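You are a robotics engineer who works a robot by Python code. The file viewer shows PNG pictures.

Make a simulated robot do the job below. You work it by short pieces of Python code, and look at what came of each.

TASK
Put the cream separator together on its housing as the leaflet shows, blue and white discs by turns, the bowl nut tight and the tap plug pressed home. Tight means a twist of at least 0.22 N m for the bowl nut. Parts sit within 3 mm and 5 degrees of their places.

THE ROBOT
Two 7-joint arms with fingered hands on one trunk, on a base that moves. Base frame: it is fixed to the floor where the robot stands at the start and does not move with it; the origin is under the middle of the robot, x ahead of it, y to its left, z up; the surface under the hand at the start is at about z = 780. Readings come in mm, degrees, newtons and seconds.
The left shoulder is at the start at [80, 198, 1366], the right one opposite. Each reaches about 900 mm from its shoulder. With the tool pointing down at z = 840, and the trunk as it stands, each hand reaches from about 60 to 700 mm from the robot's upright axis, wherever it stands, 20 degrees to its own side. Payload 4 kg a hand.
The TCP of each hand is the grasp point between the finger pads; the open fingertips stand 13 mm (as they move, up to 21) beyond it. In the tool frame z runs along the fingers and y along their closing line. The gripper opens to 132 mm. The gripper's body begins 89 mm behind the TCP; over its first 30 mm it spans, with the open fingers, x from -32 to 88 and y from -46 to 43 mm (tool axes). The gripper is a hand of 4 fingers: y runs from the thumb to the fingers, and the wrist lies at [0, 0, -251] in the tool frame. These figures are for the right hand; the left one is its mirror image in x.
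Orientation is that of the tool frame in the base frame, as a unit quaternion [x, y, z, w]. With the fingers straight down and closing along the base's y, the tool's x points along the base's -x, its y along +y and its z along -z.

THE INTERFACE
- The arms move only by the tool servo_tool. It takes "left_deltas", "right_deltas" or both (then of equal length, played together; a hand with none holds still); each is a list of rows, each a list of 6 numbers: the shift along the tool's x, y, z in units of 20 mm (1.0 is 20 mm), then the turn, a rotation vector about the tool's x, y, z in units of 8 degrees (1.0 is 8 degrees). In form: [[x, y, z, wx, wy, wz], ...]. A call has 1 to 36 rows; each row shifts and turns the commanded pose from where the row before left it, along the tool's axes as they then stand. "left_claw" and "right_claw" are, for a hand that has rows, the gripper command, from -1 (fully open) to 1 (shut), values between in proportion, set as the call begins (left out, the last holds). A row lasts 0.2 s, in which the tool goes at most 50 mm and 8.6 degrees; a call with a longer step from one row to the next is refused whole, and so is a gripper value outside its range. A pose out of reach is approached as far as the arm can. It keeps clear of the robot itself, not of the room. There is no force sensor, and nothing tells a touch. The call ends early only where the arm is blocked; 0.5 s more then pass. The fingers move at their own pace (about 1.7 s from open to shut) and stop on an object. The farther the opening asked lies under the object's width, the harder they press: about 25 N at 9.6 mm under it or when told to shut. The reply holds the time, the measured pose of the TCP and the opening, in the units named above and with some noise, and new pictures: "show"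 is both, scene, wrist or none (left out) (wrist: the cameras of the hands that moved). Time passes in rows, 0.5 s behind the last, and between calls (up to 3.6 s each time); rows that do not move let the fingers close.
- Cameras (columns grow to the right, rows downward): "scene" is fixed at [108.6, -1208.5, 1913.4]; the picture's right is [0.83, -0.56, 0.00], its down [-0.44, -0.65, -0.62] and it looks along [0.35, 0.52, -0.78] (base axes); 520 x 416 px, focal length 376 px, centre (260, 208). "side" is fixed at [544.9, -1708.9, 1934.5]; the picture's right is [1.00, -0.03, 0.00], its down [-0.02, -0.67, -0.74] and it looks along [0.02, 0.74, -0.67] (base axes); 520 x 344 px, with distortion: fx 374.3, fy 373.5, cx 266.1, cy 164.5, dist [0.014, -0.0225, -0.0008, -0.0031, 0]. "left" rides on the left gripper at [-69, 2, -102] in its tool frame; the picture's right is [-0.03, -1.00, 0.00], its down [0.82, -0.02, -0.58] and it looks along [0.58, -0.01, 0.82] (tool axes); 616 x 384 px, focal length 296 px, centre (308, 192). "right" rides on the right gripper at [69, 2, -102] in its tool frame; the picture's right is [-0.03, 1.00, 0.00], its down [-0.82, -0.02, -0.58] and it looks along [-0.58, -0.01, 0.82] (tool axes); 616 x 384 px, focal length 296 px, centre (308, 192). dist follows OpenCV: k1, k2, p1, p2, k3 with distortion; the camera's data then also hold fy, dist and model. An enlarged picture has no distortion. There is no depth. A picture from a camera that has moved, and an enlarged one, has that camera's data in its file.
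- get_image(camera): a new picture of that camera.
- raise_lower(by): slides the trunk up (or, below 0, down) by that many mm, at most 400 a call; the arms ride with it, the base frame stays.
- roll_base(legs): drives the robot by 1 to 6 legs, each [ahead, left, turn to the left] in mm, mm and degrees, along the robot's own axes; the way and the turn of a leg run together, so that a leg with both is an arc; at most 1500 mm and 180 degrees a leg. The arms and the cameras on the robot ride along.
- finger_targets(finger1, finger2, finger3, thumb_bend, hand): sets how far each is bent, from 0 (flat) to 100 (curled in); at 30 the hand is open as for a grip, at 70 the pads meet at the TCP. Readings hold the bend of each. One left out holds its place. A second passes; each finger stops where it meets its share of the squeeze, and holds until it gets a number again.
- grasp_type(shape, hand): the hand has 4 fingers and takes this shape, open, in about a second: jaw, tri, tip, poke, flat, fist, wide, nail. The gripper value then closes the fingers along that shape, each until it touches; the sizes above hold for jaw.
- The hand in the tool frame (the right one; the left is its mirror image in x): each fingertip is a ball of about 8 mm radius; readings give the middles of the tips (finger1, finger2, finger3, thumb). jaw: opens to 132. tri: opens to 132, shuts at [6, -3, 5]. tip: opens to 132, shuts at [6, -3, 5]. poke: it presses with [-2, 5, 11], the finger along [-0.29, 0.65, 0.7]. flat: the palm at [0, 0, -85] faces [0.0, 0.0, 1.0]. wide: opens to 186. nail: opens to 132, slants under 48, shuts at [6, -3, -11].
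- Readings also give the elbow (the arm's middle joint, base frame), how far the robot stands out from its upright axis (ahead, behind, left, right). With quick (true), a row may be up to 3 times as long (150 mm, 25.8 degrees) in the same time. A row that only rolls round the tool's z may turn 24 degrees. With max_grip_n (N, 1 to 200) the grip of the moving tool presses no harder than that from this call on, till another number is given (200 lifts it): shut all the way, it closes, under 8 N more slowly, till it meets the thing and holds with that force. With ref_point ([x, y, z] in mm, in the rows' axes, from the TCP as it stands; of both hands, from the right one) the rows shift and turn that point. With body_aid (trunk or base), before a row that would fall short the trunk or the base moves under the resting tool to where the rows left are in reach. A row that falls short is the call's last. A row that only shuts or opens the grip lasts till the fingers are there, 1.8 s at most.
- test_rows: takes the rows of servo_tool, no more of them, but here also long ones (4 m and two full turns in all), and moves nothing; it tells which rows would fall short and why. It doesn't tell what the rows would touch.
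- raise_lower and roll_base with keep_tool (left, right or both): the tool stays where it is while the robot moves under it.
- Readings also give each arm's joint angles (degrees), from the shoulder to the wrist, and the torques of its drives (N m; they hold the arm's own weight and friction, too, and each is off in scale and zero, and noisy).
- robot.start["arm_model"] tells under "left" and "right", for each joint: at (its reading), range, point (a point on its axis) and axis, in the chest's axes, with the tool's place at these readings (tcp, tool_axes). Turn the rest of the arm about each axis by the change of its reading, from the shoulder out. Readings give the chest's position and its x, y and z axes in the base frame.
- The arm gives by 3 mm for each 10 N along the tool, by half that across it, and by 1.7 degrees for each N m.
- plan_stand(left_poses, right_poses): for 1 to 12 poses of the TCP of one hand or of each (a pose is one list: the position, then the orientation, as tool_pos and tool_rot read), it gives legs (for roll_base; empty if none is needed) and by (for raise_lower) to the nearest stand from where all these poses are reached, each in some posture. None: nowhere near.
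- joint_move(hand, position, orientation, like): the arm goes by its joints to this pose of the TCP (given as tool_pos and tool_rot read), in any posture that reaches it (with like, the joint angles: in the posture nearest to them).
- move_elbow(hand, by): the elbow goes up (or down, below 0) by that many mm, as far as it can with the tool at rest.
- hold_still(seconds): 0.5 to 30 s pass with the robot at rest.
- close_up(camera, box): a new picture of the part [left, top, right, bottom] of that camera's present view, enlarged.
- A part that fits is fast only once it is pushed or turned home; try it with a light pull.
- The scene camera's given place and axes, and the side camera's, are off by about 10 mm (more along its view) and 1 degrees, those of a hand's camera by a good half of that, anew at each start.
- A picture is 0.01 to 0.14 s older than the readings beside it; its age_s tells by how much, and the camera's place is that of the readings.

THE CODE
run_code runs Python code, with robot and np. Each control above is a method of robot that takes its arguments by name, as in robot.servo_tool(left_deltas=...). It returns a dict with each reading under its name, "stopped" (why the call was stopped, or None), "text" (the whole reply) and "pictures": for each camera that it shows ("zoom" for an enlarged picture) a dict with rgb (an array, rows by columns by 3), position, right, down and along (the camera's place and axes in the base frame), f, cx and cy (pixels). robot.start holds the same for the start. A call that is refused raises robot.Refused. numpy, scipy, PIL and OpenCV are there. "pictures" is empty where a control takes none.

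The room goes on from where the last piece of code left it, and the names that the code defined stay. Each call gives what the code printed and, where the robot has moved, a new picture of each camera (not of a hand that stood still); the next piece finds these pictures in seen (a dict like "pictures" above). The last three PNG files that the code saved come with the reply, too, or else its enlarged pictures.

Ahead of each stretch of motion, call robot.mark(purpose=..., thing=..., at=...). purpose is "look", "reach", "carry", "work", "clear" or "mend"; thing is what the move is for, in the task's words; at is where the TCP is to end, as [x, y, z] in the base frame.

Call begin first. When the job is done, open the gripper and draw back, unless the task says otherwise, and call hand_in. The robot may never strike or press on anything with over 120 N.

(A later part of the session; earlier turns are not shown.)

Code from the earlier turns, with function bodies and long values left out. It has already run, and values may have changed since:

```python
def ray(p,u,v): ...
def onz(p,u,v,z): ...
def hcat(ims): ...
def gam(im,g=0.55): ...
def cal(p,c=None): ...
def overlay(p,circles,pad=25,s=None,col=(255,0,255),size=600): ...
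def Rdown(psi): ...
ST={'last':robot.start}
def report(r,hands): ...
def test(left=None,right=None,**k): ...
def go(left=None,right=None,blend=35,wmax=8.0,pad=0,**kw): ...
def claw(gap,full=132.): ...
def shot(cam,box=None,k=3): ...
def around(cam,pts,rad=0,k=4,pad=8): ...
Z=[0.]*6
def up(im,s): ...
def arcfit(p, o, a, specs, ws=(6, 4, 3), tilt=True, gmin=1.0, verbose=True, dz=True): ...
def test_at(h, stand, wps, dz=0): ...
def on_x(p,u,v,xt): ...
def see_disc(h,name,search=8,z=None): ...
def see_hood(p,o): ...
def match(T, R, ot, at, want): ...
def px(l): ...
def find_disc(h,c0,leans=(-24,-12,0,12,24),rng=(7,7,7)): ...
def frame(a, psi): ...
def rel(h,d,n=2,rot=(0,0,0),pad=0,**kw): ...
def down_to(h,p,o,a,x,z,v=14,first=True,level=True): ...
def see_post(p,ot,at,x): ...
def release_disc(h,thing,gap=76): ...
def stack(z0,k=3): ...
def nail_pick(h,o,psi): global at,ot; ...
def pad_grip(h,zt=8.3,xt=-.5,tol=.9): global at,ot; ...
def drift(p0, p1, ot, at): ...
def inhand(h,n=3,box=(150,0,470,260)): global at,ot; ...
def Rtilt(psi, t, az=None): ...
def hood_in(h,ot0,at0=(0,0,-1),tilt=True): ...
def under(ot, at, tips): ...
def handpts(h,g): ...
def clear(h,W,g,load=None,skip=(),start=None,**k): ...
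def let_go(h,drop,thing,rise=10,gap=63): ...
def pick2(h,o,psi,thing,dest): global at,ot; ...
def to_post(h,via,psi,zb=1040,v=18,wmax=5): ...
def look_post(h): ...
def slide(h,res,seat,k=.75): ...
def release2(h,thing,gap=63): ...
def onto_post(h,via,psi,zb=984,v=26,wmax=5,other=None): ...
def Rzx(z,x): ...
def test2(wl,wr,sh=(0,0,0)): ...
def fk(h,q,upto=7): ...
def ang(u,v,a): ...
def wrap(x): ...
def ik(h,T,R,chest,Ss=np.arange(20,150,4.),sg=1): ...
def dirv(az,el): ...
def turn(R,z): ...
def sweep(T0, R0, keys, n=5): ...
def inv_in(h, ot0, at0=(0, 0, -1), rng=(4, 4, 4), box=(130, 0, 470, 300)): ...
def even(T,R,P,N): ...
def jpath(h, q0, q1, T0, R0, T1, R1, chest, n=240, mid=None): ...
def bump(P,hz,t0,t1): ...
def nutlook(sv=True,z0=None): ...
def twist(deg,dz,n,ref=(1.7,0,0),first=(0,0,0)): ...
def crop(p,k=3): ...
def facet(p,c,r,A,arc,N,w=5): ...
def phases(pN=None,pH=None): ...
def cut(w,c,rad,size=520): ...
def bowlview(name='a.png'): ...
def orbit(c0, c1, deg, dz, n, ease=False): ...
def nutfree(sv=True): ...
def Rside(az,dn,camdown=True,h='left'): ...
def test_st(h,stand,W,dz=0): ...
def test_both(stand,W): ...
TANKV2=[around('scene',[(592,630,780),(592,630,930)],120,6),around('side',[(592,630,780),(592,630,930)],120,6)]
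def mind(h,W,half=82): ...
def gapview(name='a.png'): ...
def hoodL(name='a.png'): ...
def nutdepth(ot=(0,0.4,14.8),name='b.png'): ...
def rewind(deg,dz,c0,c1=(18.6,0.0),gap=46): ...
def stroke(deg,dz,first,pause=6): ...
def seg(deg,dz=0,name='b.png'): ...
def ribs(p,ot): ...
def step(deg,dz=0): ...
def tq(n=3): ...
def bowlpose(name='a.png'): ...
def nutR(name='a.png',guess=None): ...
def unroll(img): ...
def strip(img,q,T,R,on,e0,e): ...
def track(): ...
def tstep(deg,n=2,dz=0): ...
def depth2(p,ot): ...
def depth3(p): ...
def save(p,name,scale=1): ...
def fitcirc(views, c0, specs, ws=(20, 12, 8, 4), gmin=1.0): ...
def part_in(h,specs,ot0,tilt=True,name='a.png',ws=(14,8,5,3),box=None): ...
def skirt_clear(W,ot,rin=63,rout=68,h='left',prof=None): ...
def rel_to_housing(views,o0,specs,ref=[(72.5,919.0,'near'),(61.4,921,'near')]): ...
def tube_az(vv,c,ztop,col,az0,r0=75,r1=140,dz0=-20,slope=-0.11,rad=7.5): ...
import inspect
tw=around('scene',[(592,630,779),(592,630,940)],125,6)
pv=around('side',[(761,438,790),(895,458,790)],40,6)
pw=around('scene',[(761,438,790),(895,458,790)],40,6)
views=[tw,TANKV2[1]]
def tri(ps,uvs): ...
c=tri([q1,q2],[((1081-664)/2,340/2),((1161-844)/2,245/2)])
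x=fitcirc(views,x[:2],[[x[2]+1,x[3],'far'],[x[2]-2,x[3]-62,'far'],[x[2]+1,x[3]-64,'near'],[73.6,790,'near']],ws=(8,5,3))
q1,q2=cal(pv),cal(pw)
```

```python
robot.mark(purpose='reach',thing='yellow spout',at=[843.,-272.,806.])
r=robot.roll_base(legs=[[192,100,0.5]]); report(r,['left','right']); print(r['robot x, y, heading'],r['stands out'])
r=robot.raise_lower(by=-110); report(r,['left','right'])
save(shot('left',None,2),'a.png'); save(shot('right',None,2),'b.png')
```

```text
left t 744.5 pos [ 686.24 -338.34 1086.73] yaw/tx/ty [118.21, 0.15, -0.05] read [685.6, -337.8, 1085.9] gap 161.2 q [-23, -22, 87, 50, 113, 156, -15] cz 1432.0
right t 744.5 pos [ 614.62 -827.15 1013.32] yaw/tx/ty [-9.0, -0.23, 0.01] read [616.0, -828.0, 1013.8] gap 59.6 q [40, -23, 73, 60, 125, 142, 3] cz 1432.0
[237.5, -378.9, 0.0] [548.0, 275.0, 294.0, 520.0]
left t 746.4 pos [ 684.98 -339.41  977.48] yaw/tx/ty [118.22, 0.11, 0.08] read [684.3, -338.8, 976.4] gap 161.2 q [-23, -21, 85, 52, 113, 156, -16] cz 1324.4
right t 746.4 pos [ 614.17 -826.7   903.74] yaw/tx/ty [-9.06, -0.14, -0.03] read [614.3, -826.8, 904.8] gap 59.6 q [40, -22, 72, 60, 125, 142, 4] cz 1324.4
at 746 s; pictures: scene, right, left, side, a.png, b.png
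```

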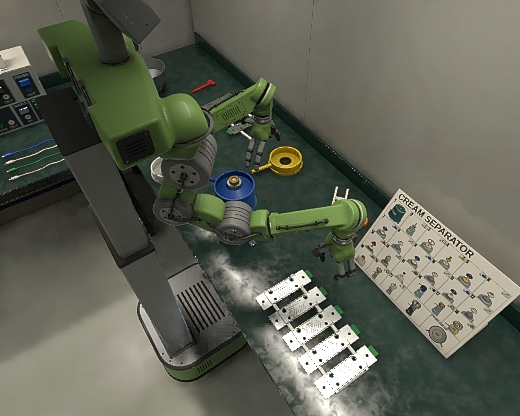

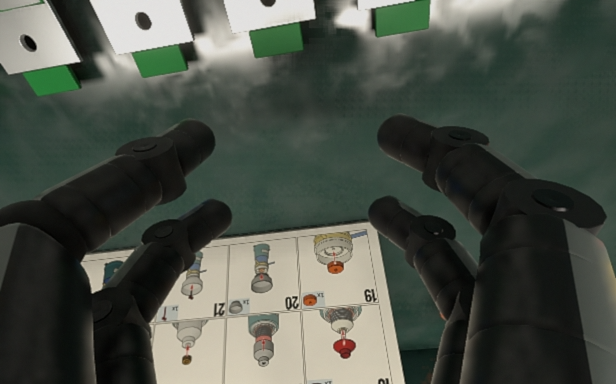

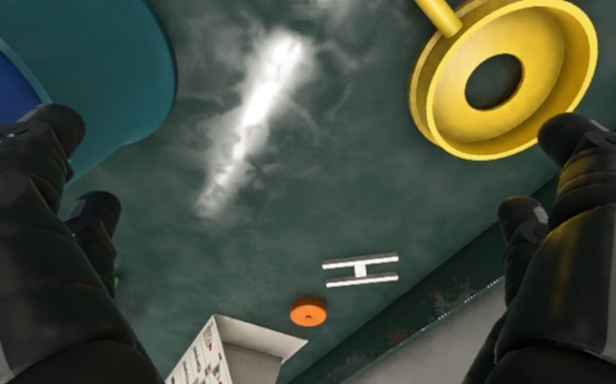

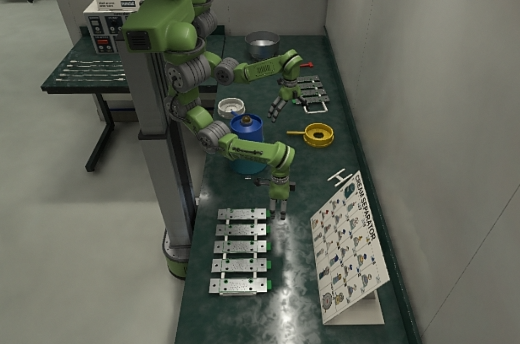

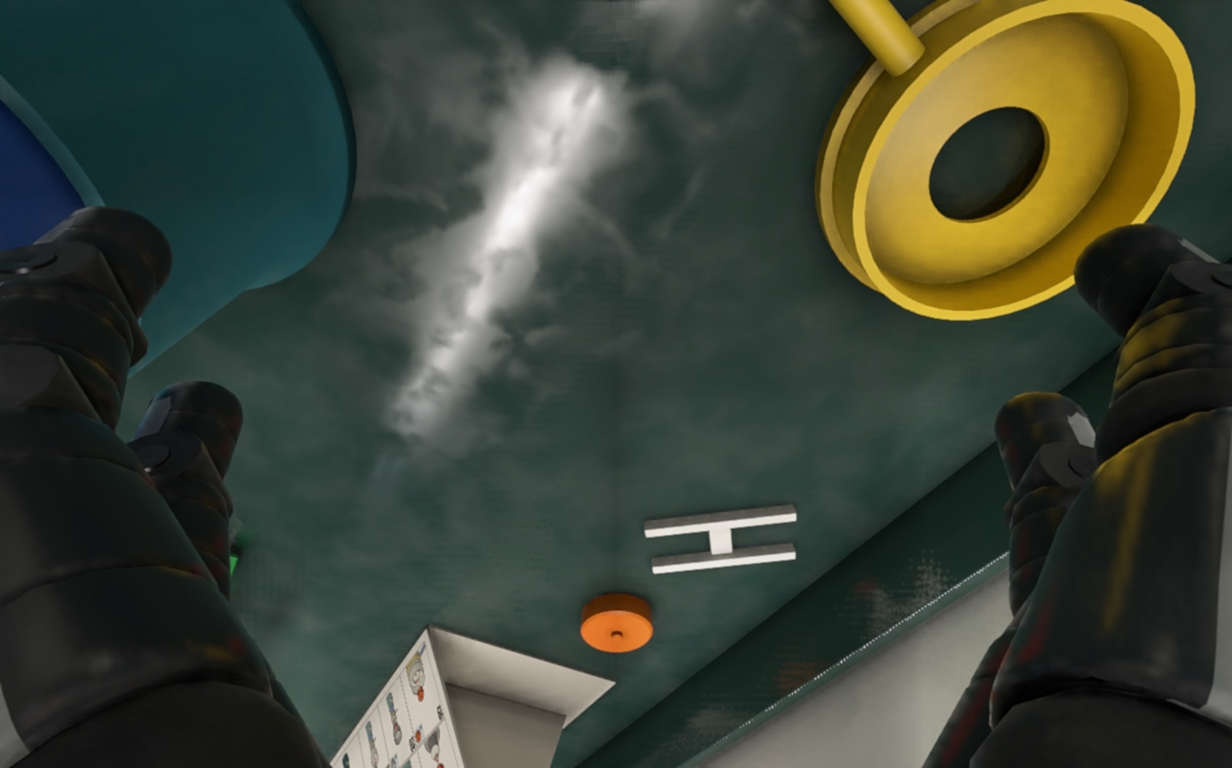

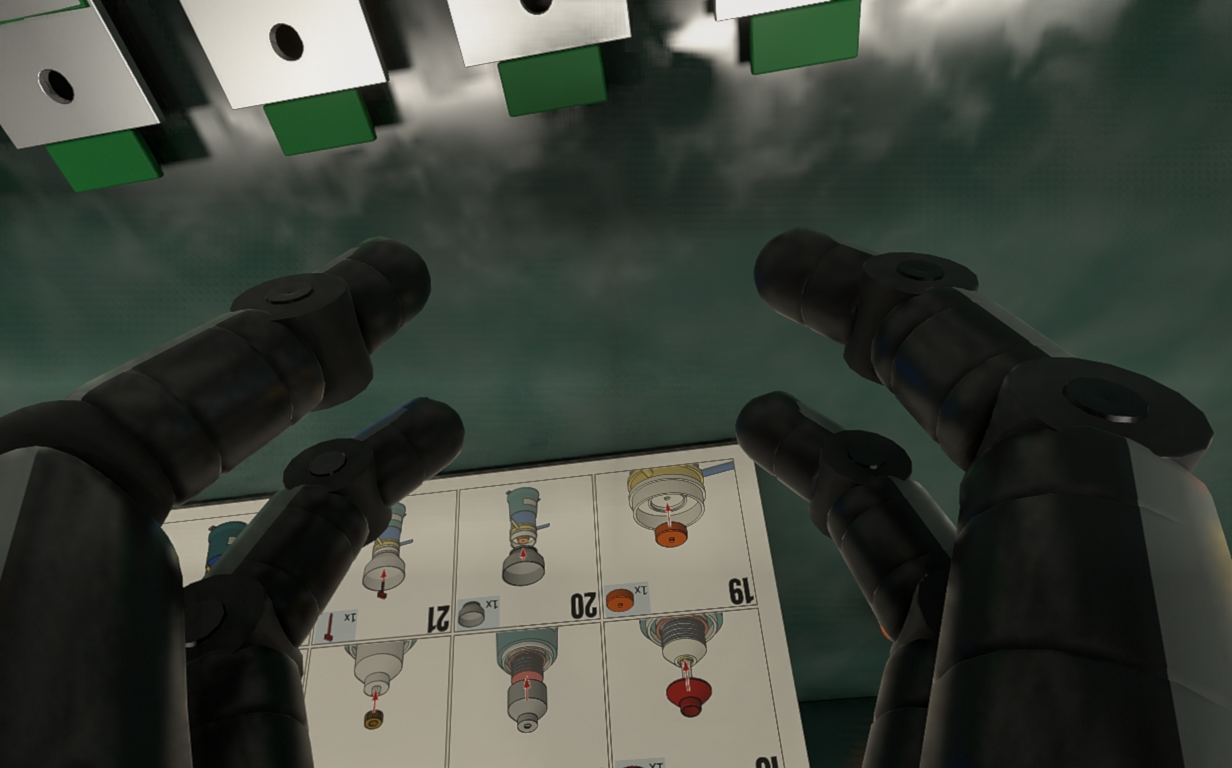

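```python
WL=[([800,-285,950],Rdown(130),30),([843,-271,862],Rdown(135),22)]
WR=[([700,-692,885],Rdown(-3),30),([879,-689,842],Rdown(0),26)]
print(test(left=WL,right=WR))
test_at('left',(40,-310),[([843-200,-271,1000],Rdown(150)),([497.4,-440.6,1085],Rdown(204.9)),([497.4,-440.6,1025],Rdown(204.9)),([497.4,-440.6,1085],Rdown(204.9)),([440,-200,1070],Rdown(190)),([404.7,-21,860],Rdown(180)),([404.7,-21,806],Rdown(180)),([404.7,-21,900],Rdown(180)),([470,-250,1110],Rdown(160)),([497.4,-440.6,1110],Rdown(150)),([497.4,-440.6,1057],Rdown(150))],dz=108)
save(seen['scene'],'a.png',1)
```

```text
14 rows: every row is in reach
True
(40, -310) every row is in reach
at 746 s; pictures: scene, side, a.png
```

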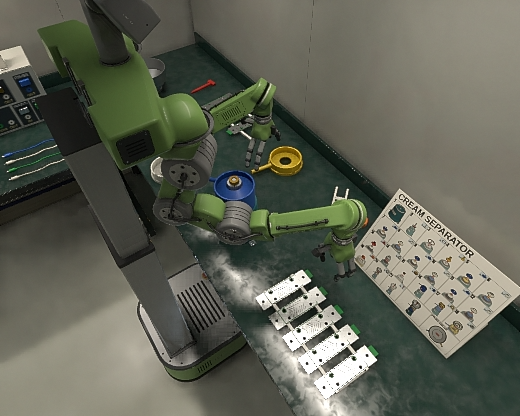

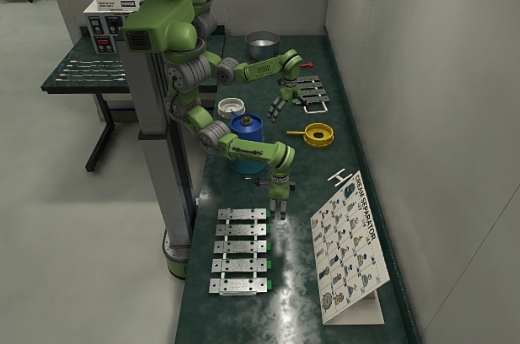

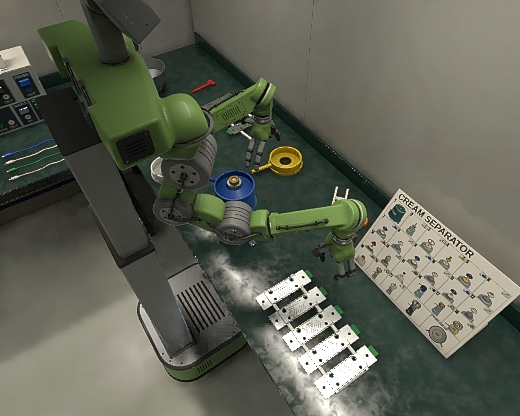

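```python
robot.mark(purpose='reach',thing='yellow spout and float',at=[843.,-271.,862.])
r=go(left=WL,right=WR,right_claw=claw(76))
YL=[(68.2,40.2,'all'),(63.2,40.2,'all'),(73.6,10,'all')]
p=shot('left',None,3); o,a=arcfit(p,[843,-271.5,779],[0,0,1],YL[:2],ws=(14,8,5,3),tilt=False,gmin=.6); YO=o.copy(); save(overlay(p,ST['geo'],pad=300,size=1200),'a.png'); pY=p
p=shot('right',None,3); o,a=arcfit(p,[879.3,-689.3,779],[0,0,1],[(30.1,18,'all')],ws=(14,8,5,3),tilt=False,gmin=.6); FO=o.copy(); save(overlay(p,ST['geo'],pad=200,size=1200),'b.png'); pF=p
print(p['tool'][0],pY['tool'][0])
```

```text
left t 749.6 pos [ 844.57 -270.41  863.08] yaw/tx/ty [134.88, -0.13, -0.35] read [843.2, -269.4, 862.2] gap 161.2 q [-9, 22, 36, 41, 139, 121, 13] cz 1326.8
right t 749.6 pos [ 877.67 -688.    843.01] yaw/tx/ty [-0.29, -0.24, 0.2] read [878.8, -686.9, 843.4] gap 76.4 q [11, 38, 20, 32, 145, 109, 44] cz 1326.8
  origin [ 843.08 -272.42  779.34] lean [0. 0.] n 150 med 0.5
  origin [ 878.45 -689.    780.59] lean [ 0. -0.] n 95 med 0.21
[ 877.67 -688.    843.01] [ 844.57 -270.41  863.08]
at 750 s; pictures: scene, right, left, side, a.png, b.png
```

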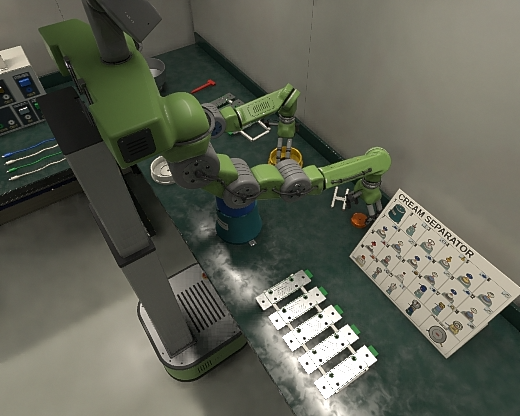

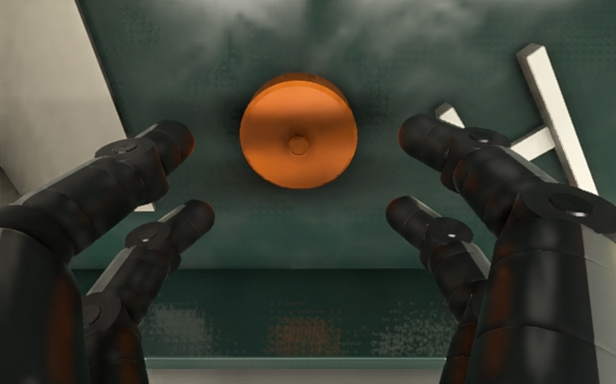

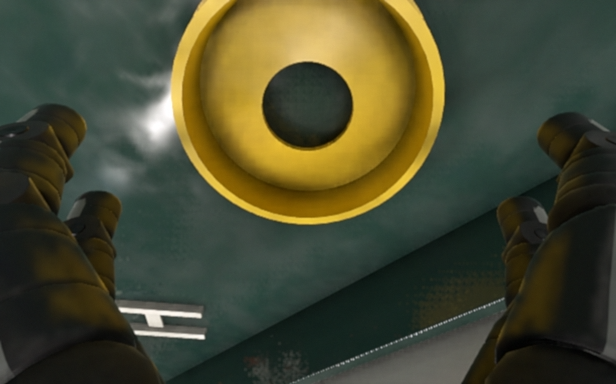

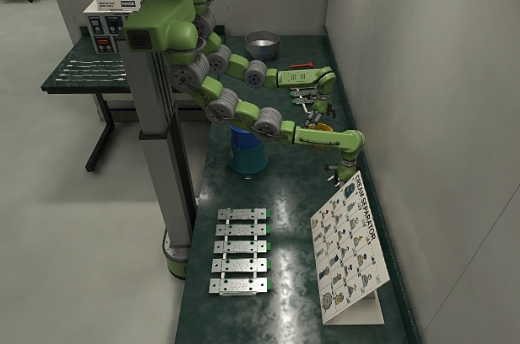

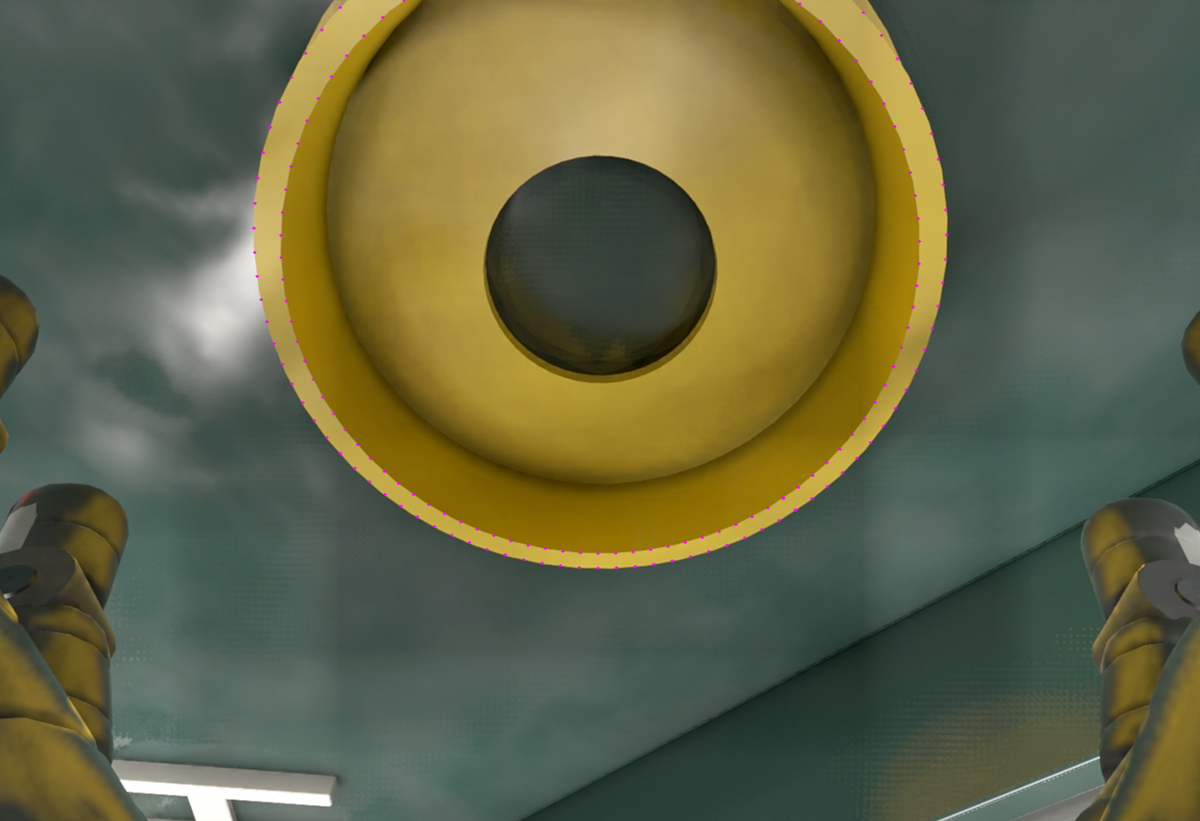

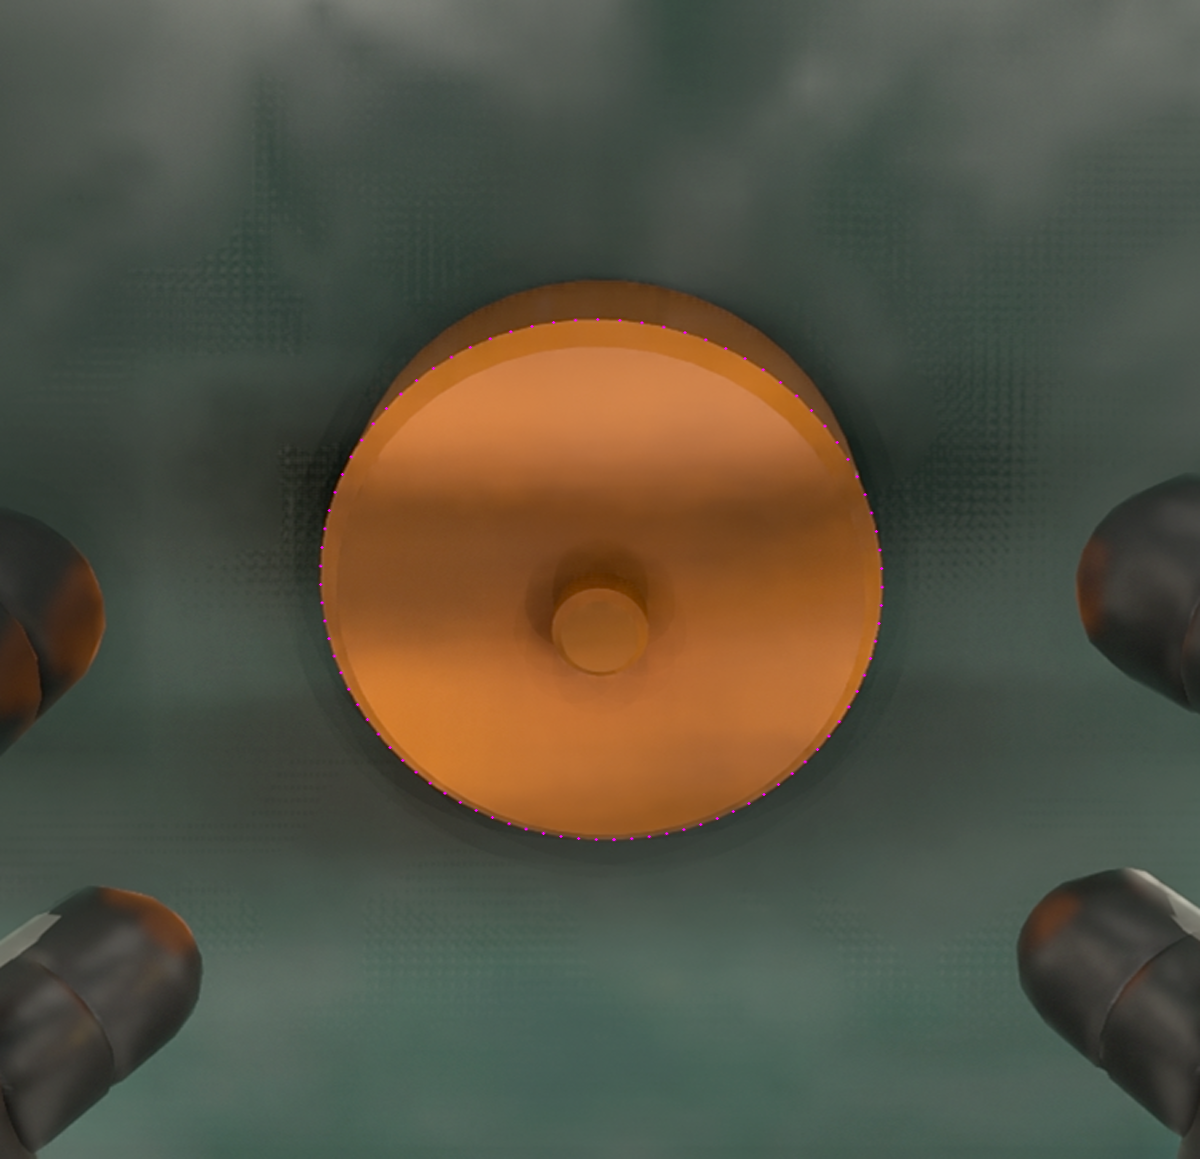

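```python
q=cal(pF)
for nm,uv in [('trestle end a',(443,107)),('trestle end b',(530,47)),('leaflet base corner',(156,209))]:
    print(nm,onz(q,uv[0]*3,uv[1]*3,787 if 'tre' in nm else 780))
x=fitcirc([pF,around('scene',[(879,-689,779),(879,-689,805)],36,6)],FO,[[30,798,'all'],[30,779.5,'near'],[5,806,'all']],ws=(5,3),gmin=.5)
save(overlay(pF,ST['geo'],pad=100,size=900),'a.png')
v=around('scene',[(879,-689,779),(879,-689,805)],36,6); save(overlay(v,ST['geo'],pad=60,size=900),'b.png')
print(ST['last']['right_fingertips'],ST['last']['left_fingertips'])
```

```text
trestle end a [ 866.76 -613.42  787.  ]
trestle end b [ 839.37 -579.28  787.  ]
leaflet base corner [ 934.19 -789.47  780.  ]
  xy [ 878.9 -689.1] r,z [[30.3, 797.7], [30.3, 781.9], [5.1, 803.7]] med 0.24 435
[[17.8, 46.6, 5.8], [-18.2, 44.8, 6.6], [-18.2, -45.4, 5.8], [17.7, -46.9, 5.8]] [[-18.5, 88.9, -4.1], [18.4, 89.0, -4.6], [17.8, -89.6, -3.9], [-18.9, -88.9, -3.5]]
at 750 s; pictures: a.png, b.png
```

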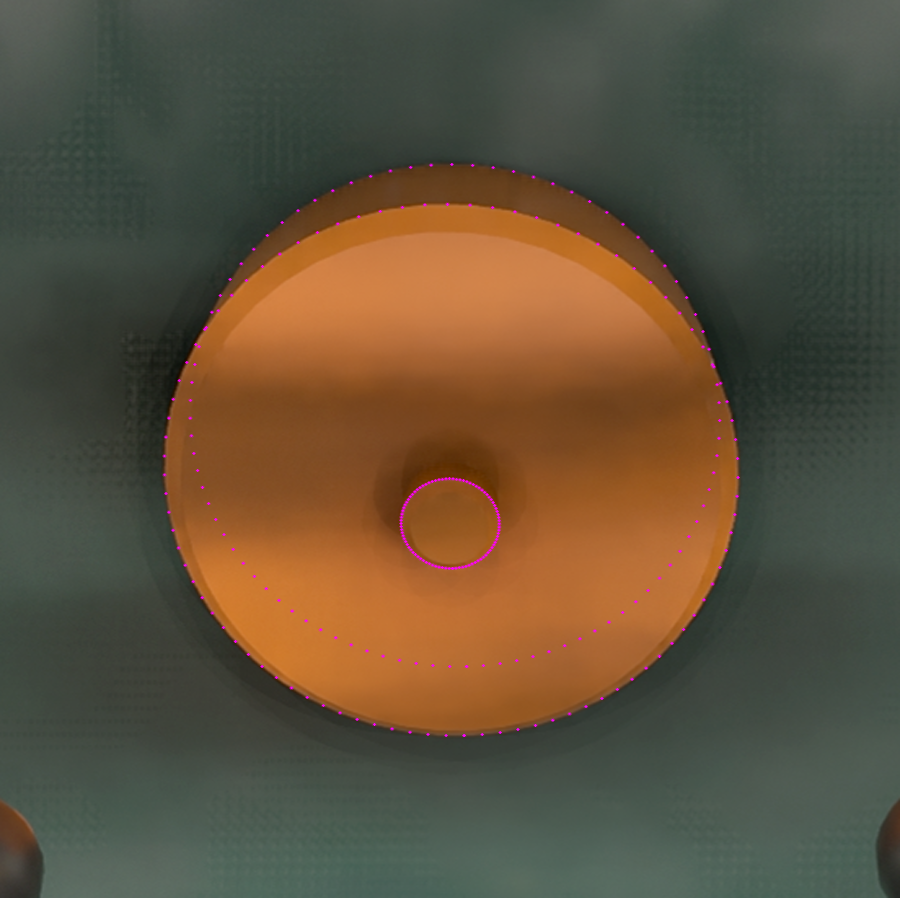

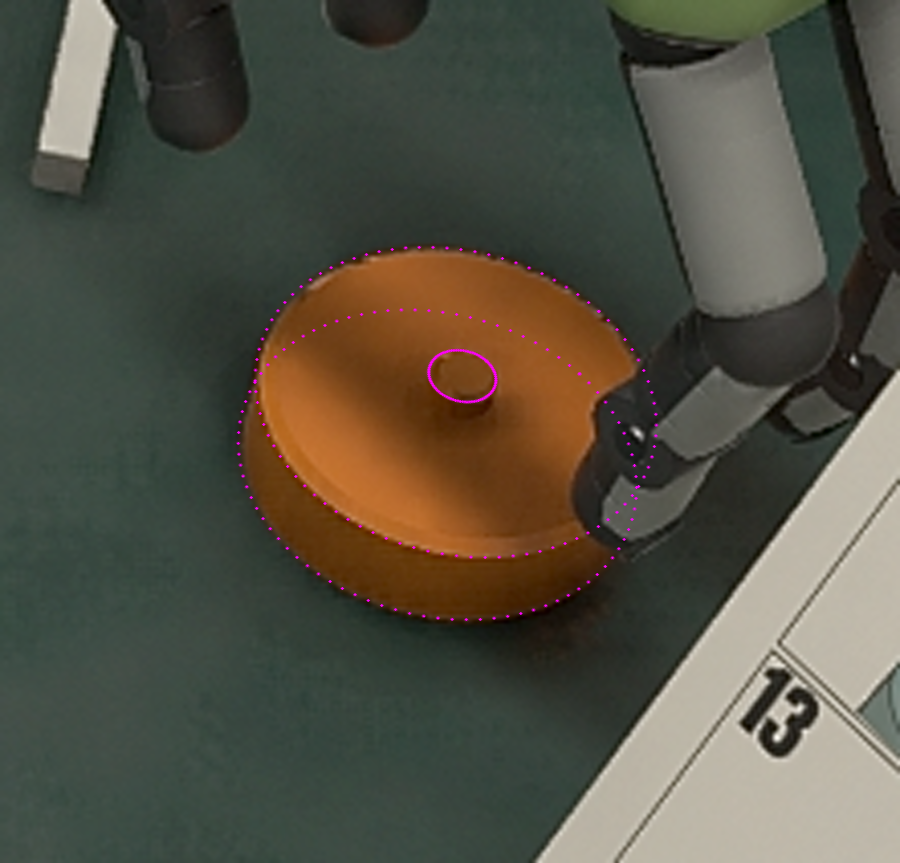

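```python
TL=np.r_[YO[:2],809.3]; TR=np.array([878.7,-689.0,797.4])
robot.mark(purpose='reach',thing='yellow spout and float',at=TL.tolist())
r=go(left=[(TL+[0,0,22],Rdown(135),14,5),(TL,Rdown(135),9)],right=[(TR+[0,0,20],Rdown(0),12,5),(TR,Rdown(0),8)],right_claw=claw(70),max_grip_n=13)
p,ot,at=part_in('left',YL[:2],[0,0,30],tilt=False,name='a.png')
p,ot,at=part_in('right',[(30.3,17.8,'all')],[0,0,17.5],tilt=False,name='b.png',ws=(10,6,3))
```

```text
left t 751.1 pos [ 842.52 -273.5   808.08] yaw/tx/ty [134.89, 0.29, 0.21] read [841.0, -273.2, 807.0] gap 161.2 q [-10, 24, 27, 39, 145, 109, 20] cz 1326.8
right t 751.1 pos [ 880.3  -691.11  796.95] yaw/tx/ty [0.15, 0.28, -0.22] read [880.4, -690.5, 796.3] gap 69.8 q [11, 45, 8, 27, 151, 96, 49] cz 1326.8
  origin [ 844.12 -272.75  779.87] lean [-0.08 -0.12] in tool [ 0.57 -1.48 28.22] n 159 0.61
  origin [ 880.24 -690.29  780.53] lean [-0.28  0.22] in tool [ 0.14  0.88 16.41] n 31 0.76
at 751 s; pictures: scene, right, left, side, a.png, b.png
```

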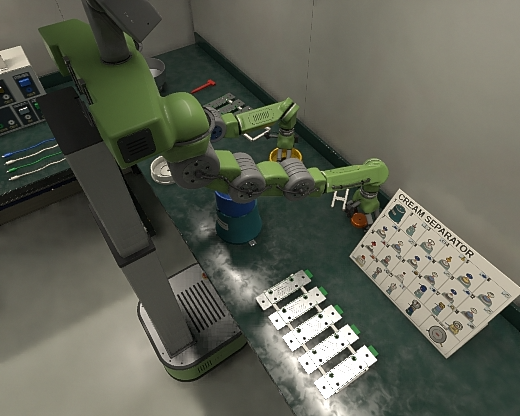

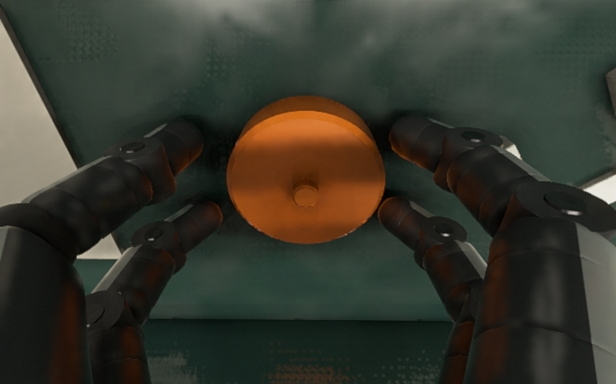

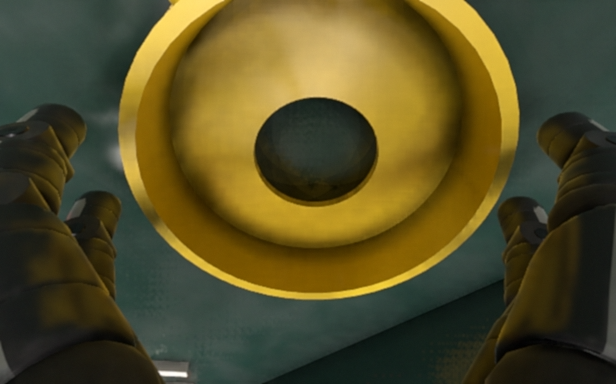

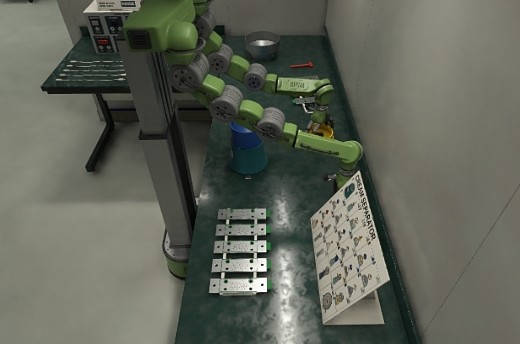

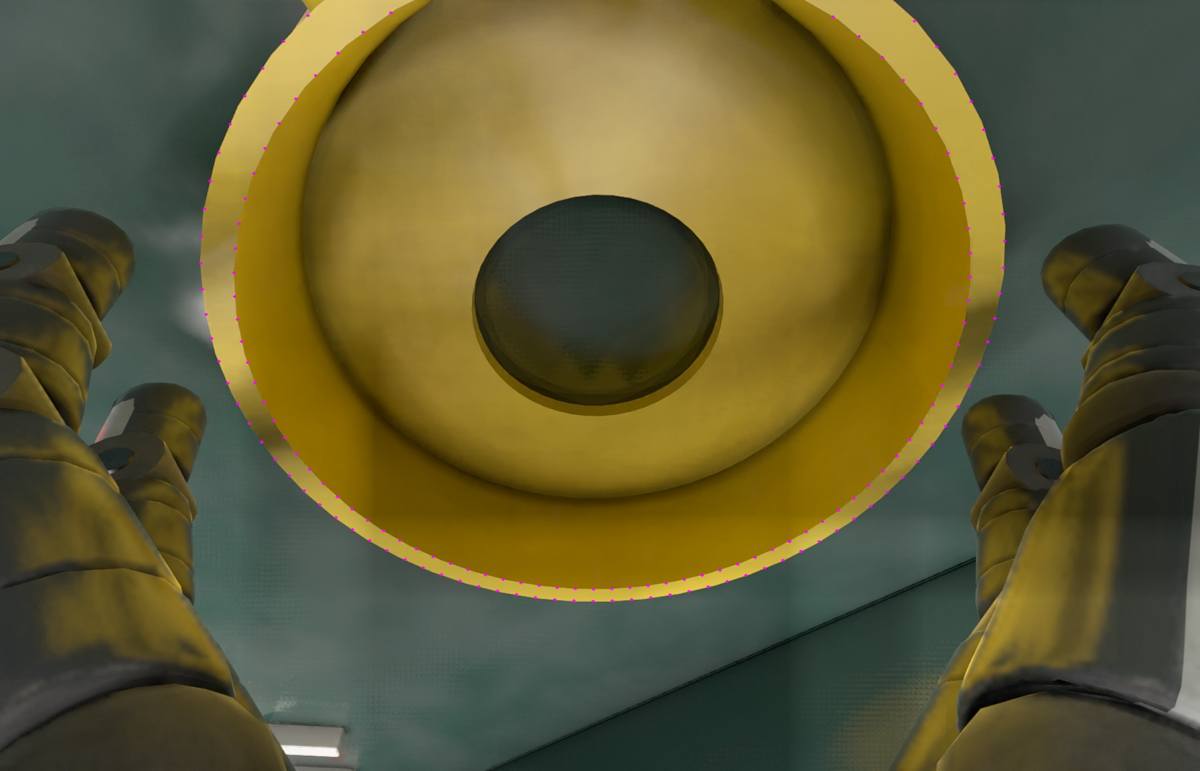

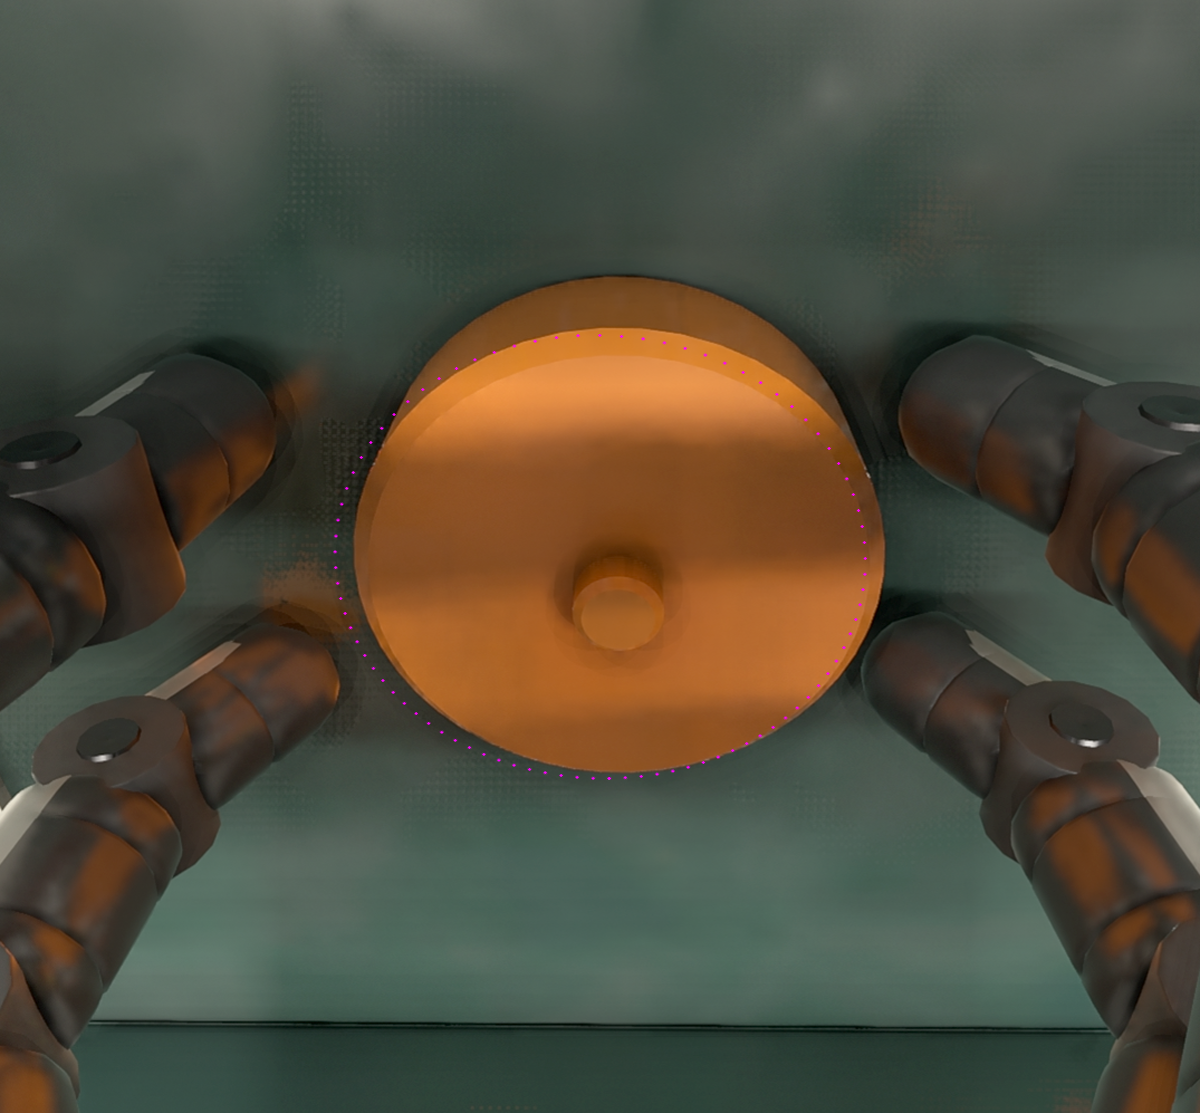

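```python
p,otF,at=part_in('right',[(30.3,17.8,'all')],[1,3,16.5],tilt=False,name=None,ws=(14,8,5,3))
dL=np.array([0.57,-1.48,-1.0]); dR=np.array([otF[0],otF[1],0.])
print(dR)
robot.mark(purpose='reach',thing='yellow spout and float',at=TL.tolist())
r=robot.servo_tool(left_deltas=[np.r_[dL/20,0,0,0].tolist()]+[Z]*4,right_deltas=[np.r_[dR/20,0,0,0].tolist()]+[Z]*4,left_claw=claw(112,186),right_claw=claw(40)); report(r,['left','right'])
print(r['left_fingertips'],r['right_fingertips'])
p,ot,at=part_in('left',YL[:2],[0,0,29],name='a.png')
p,ot,at=part_in('right',[(30.3,17.8,'all'),(30.3,2,'near')],[0,0,16.5],name='b.png',ws=(14,8,5,3))
```

```text
origin [ 879.64 -688.13  780.13] lean [-0.27  0.21] in tool [ 0.74  3.05 16.8 ] n 93 0.26
[0.74 3.05 0.  ]
left t 752.5 pos [ 842.77 -272.96  809.67] yaw/tx/ty [134.93, 0.01, 0.05] read [843.3, -272.6, 808.6] gap 126.8 q [-10, 25, 26, 39, 145, 109, 20] cz 1326.8
right t 752.5 pos [ 879.23 -687.92  794.73] yaw/tx/ty [0.26, 0.35, -0.13] read [880.2, -688.0, 795.8] gap 44.2 q [11, 45, 8, 28, 151, 96, 50] cz 1326.8
[[-17.7, 70.3, 5.3], [17.8, 70.5, 5.2], [18.1, -72.2, 5.0], [-18.9, -72.9, 4.4]] [[18.2, 30.3, 5.1], [-17.8, 29.0, 4.7], [-18.2, -29.0, 5.4], [19.7, -29.1, 5.0]]
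  origin [ 843.54 -272.56  780.06] lean [ 0.04 -0.02] in tool [ 0.28 -0.8  29.61] n 143 0.53
  origin [ 879.53 -688.08  779.96] lean [-0.13  0.  ] in tool [-0.21 -0.12 14.77] n 144 0.26
at 752 s; pictures: scene, right, left, side, a.png, b.png
```

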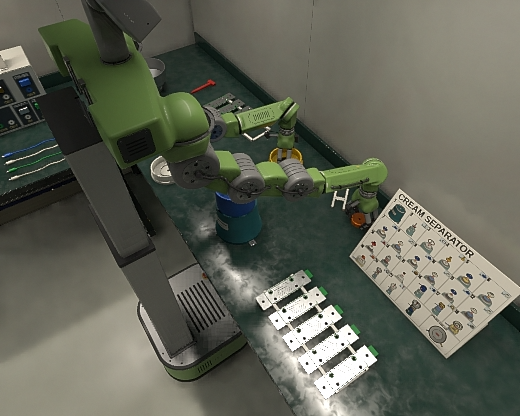

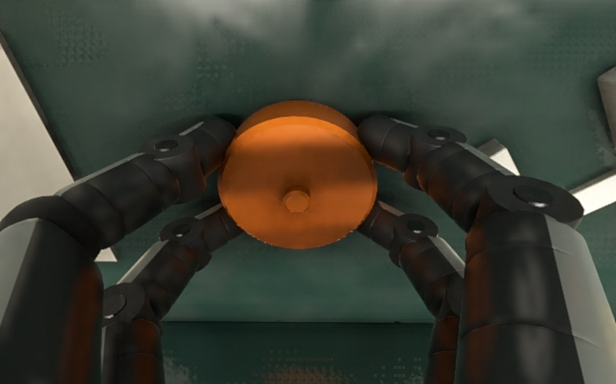

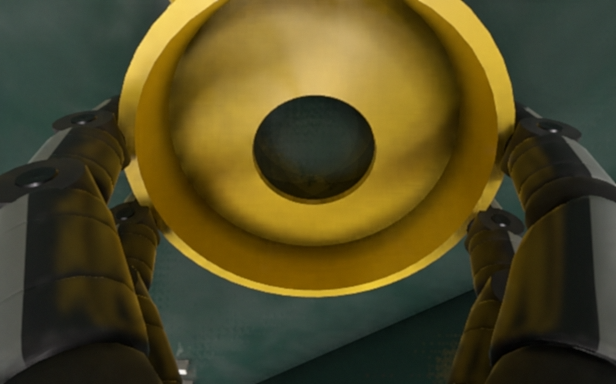

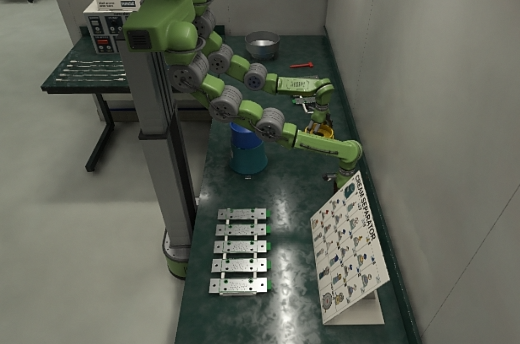

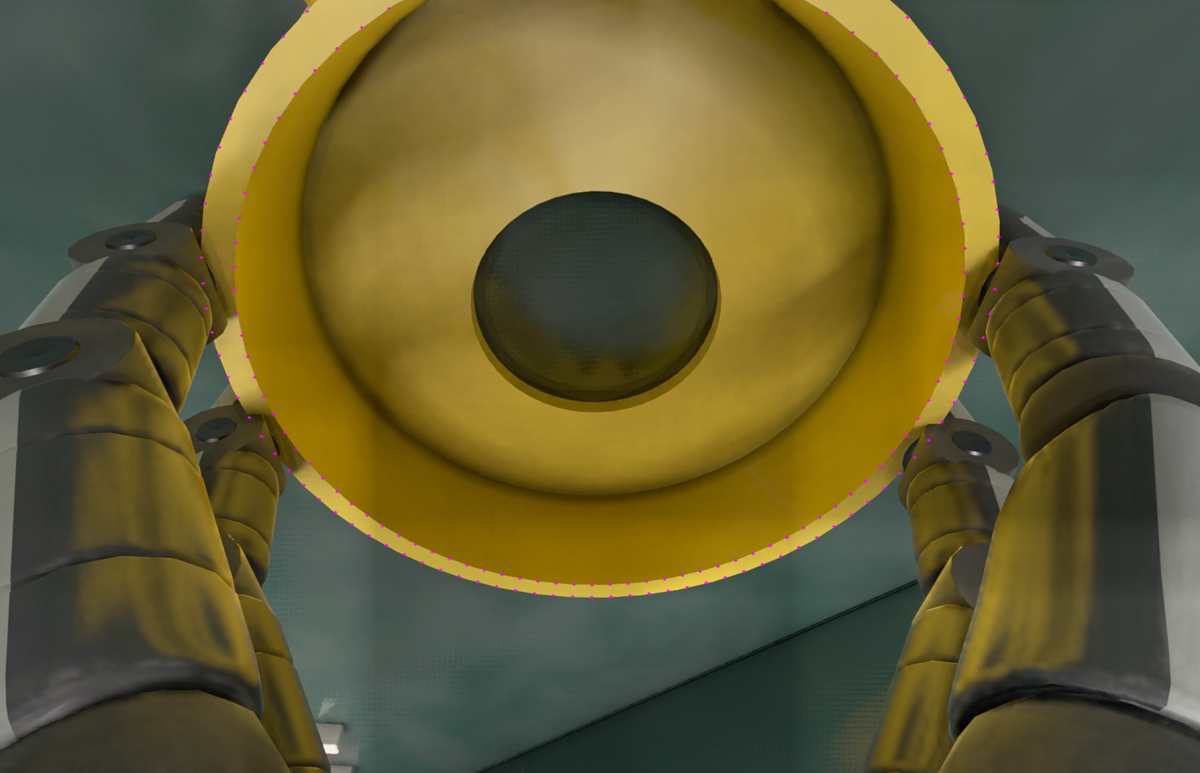

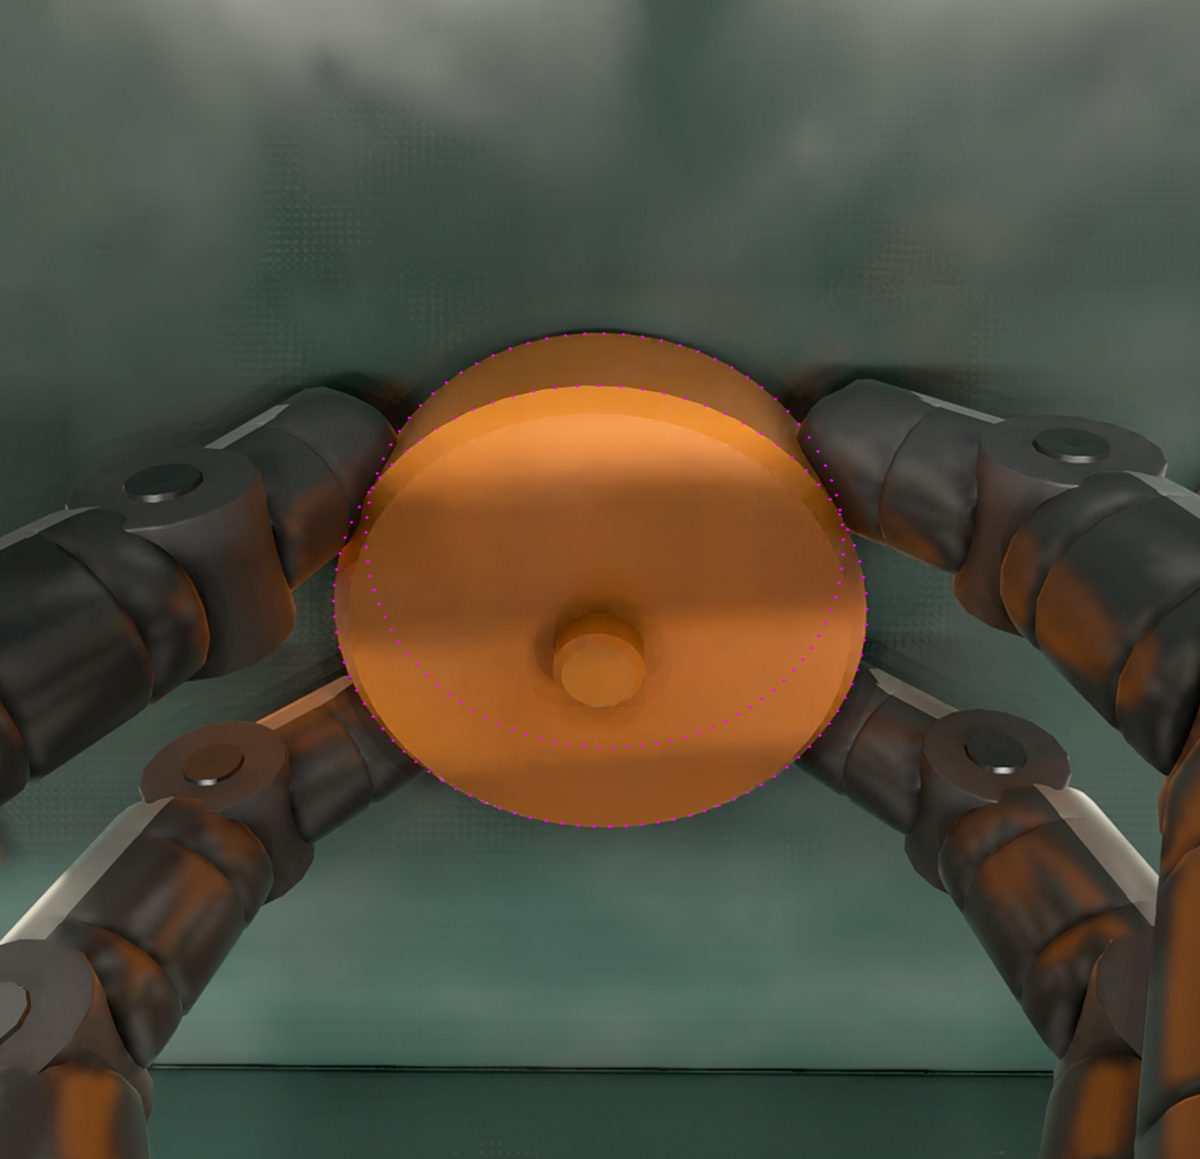

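```python
robot.mark(purpose='carry',thing='yellow spout and float',at=[497.,-441.,1085.])
r=robot.raise_lower(by=108); report(r,['left','right'])
p,otY,atY=part_in('left',YL[:2],[0,0,29],name='a.png')
p,otF,atF=part_in('right',[(30.3,17.8,'all'),(30.3,2,'near')],[0,0,15],name='b.png',ws=(14,8,5,3))
```

```text
left t 754.3 pos [ 842.86 -272.26  912.47] yaw/tx/ty [134.93, 0.23, 0.16] read [843.2, -272.2, 911.9] gap 126.5 q [-10, 24, 28, 38, 145, 109, 20] cz 1429.7
right t 754.3 pos [ 880.26 -687.9   897.62] yaw/tx/ty [0.21, 0.26, -0.25] read [880.4, -687.8, 900.0] gap 44.3 q [11, 44, 10, 27, 151, 96, 50] cz 1429.7
  origin [ 843.81 -272.13  882.81] lean [-0.48  0.16] in tool [ 0.56 -0.63 29.66] n 141 0.57
  origin [ 880.56 -688.14  882.86] lean [0.14 0.01] in tool [-0.23 -0.18 14.76] n 146 0.37
at 754 s; pictures: scene, right, left, side, a.png, b.png
```

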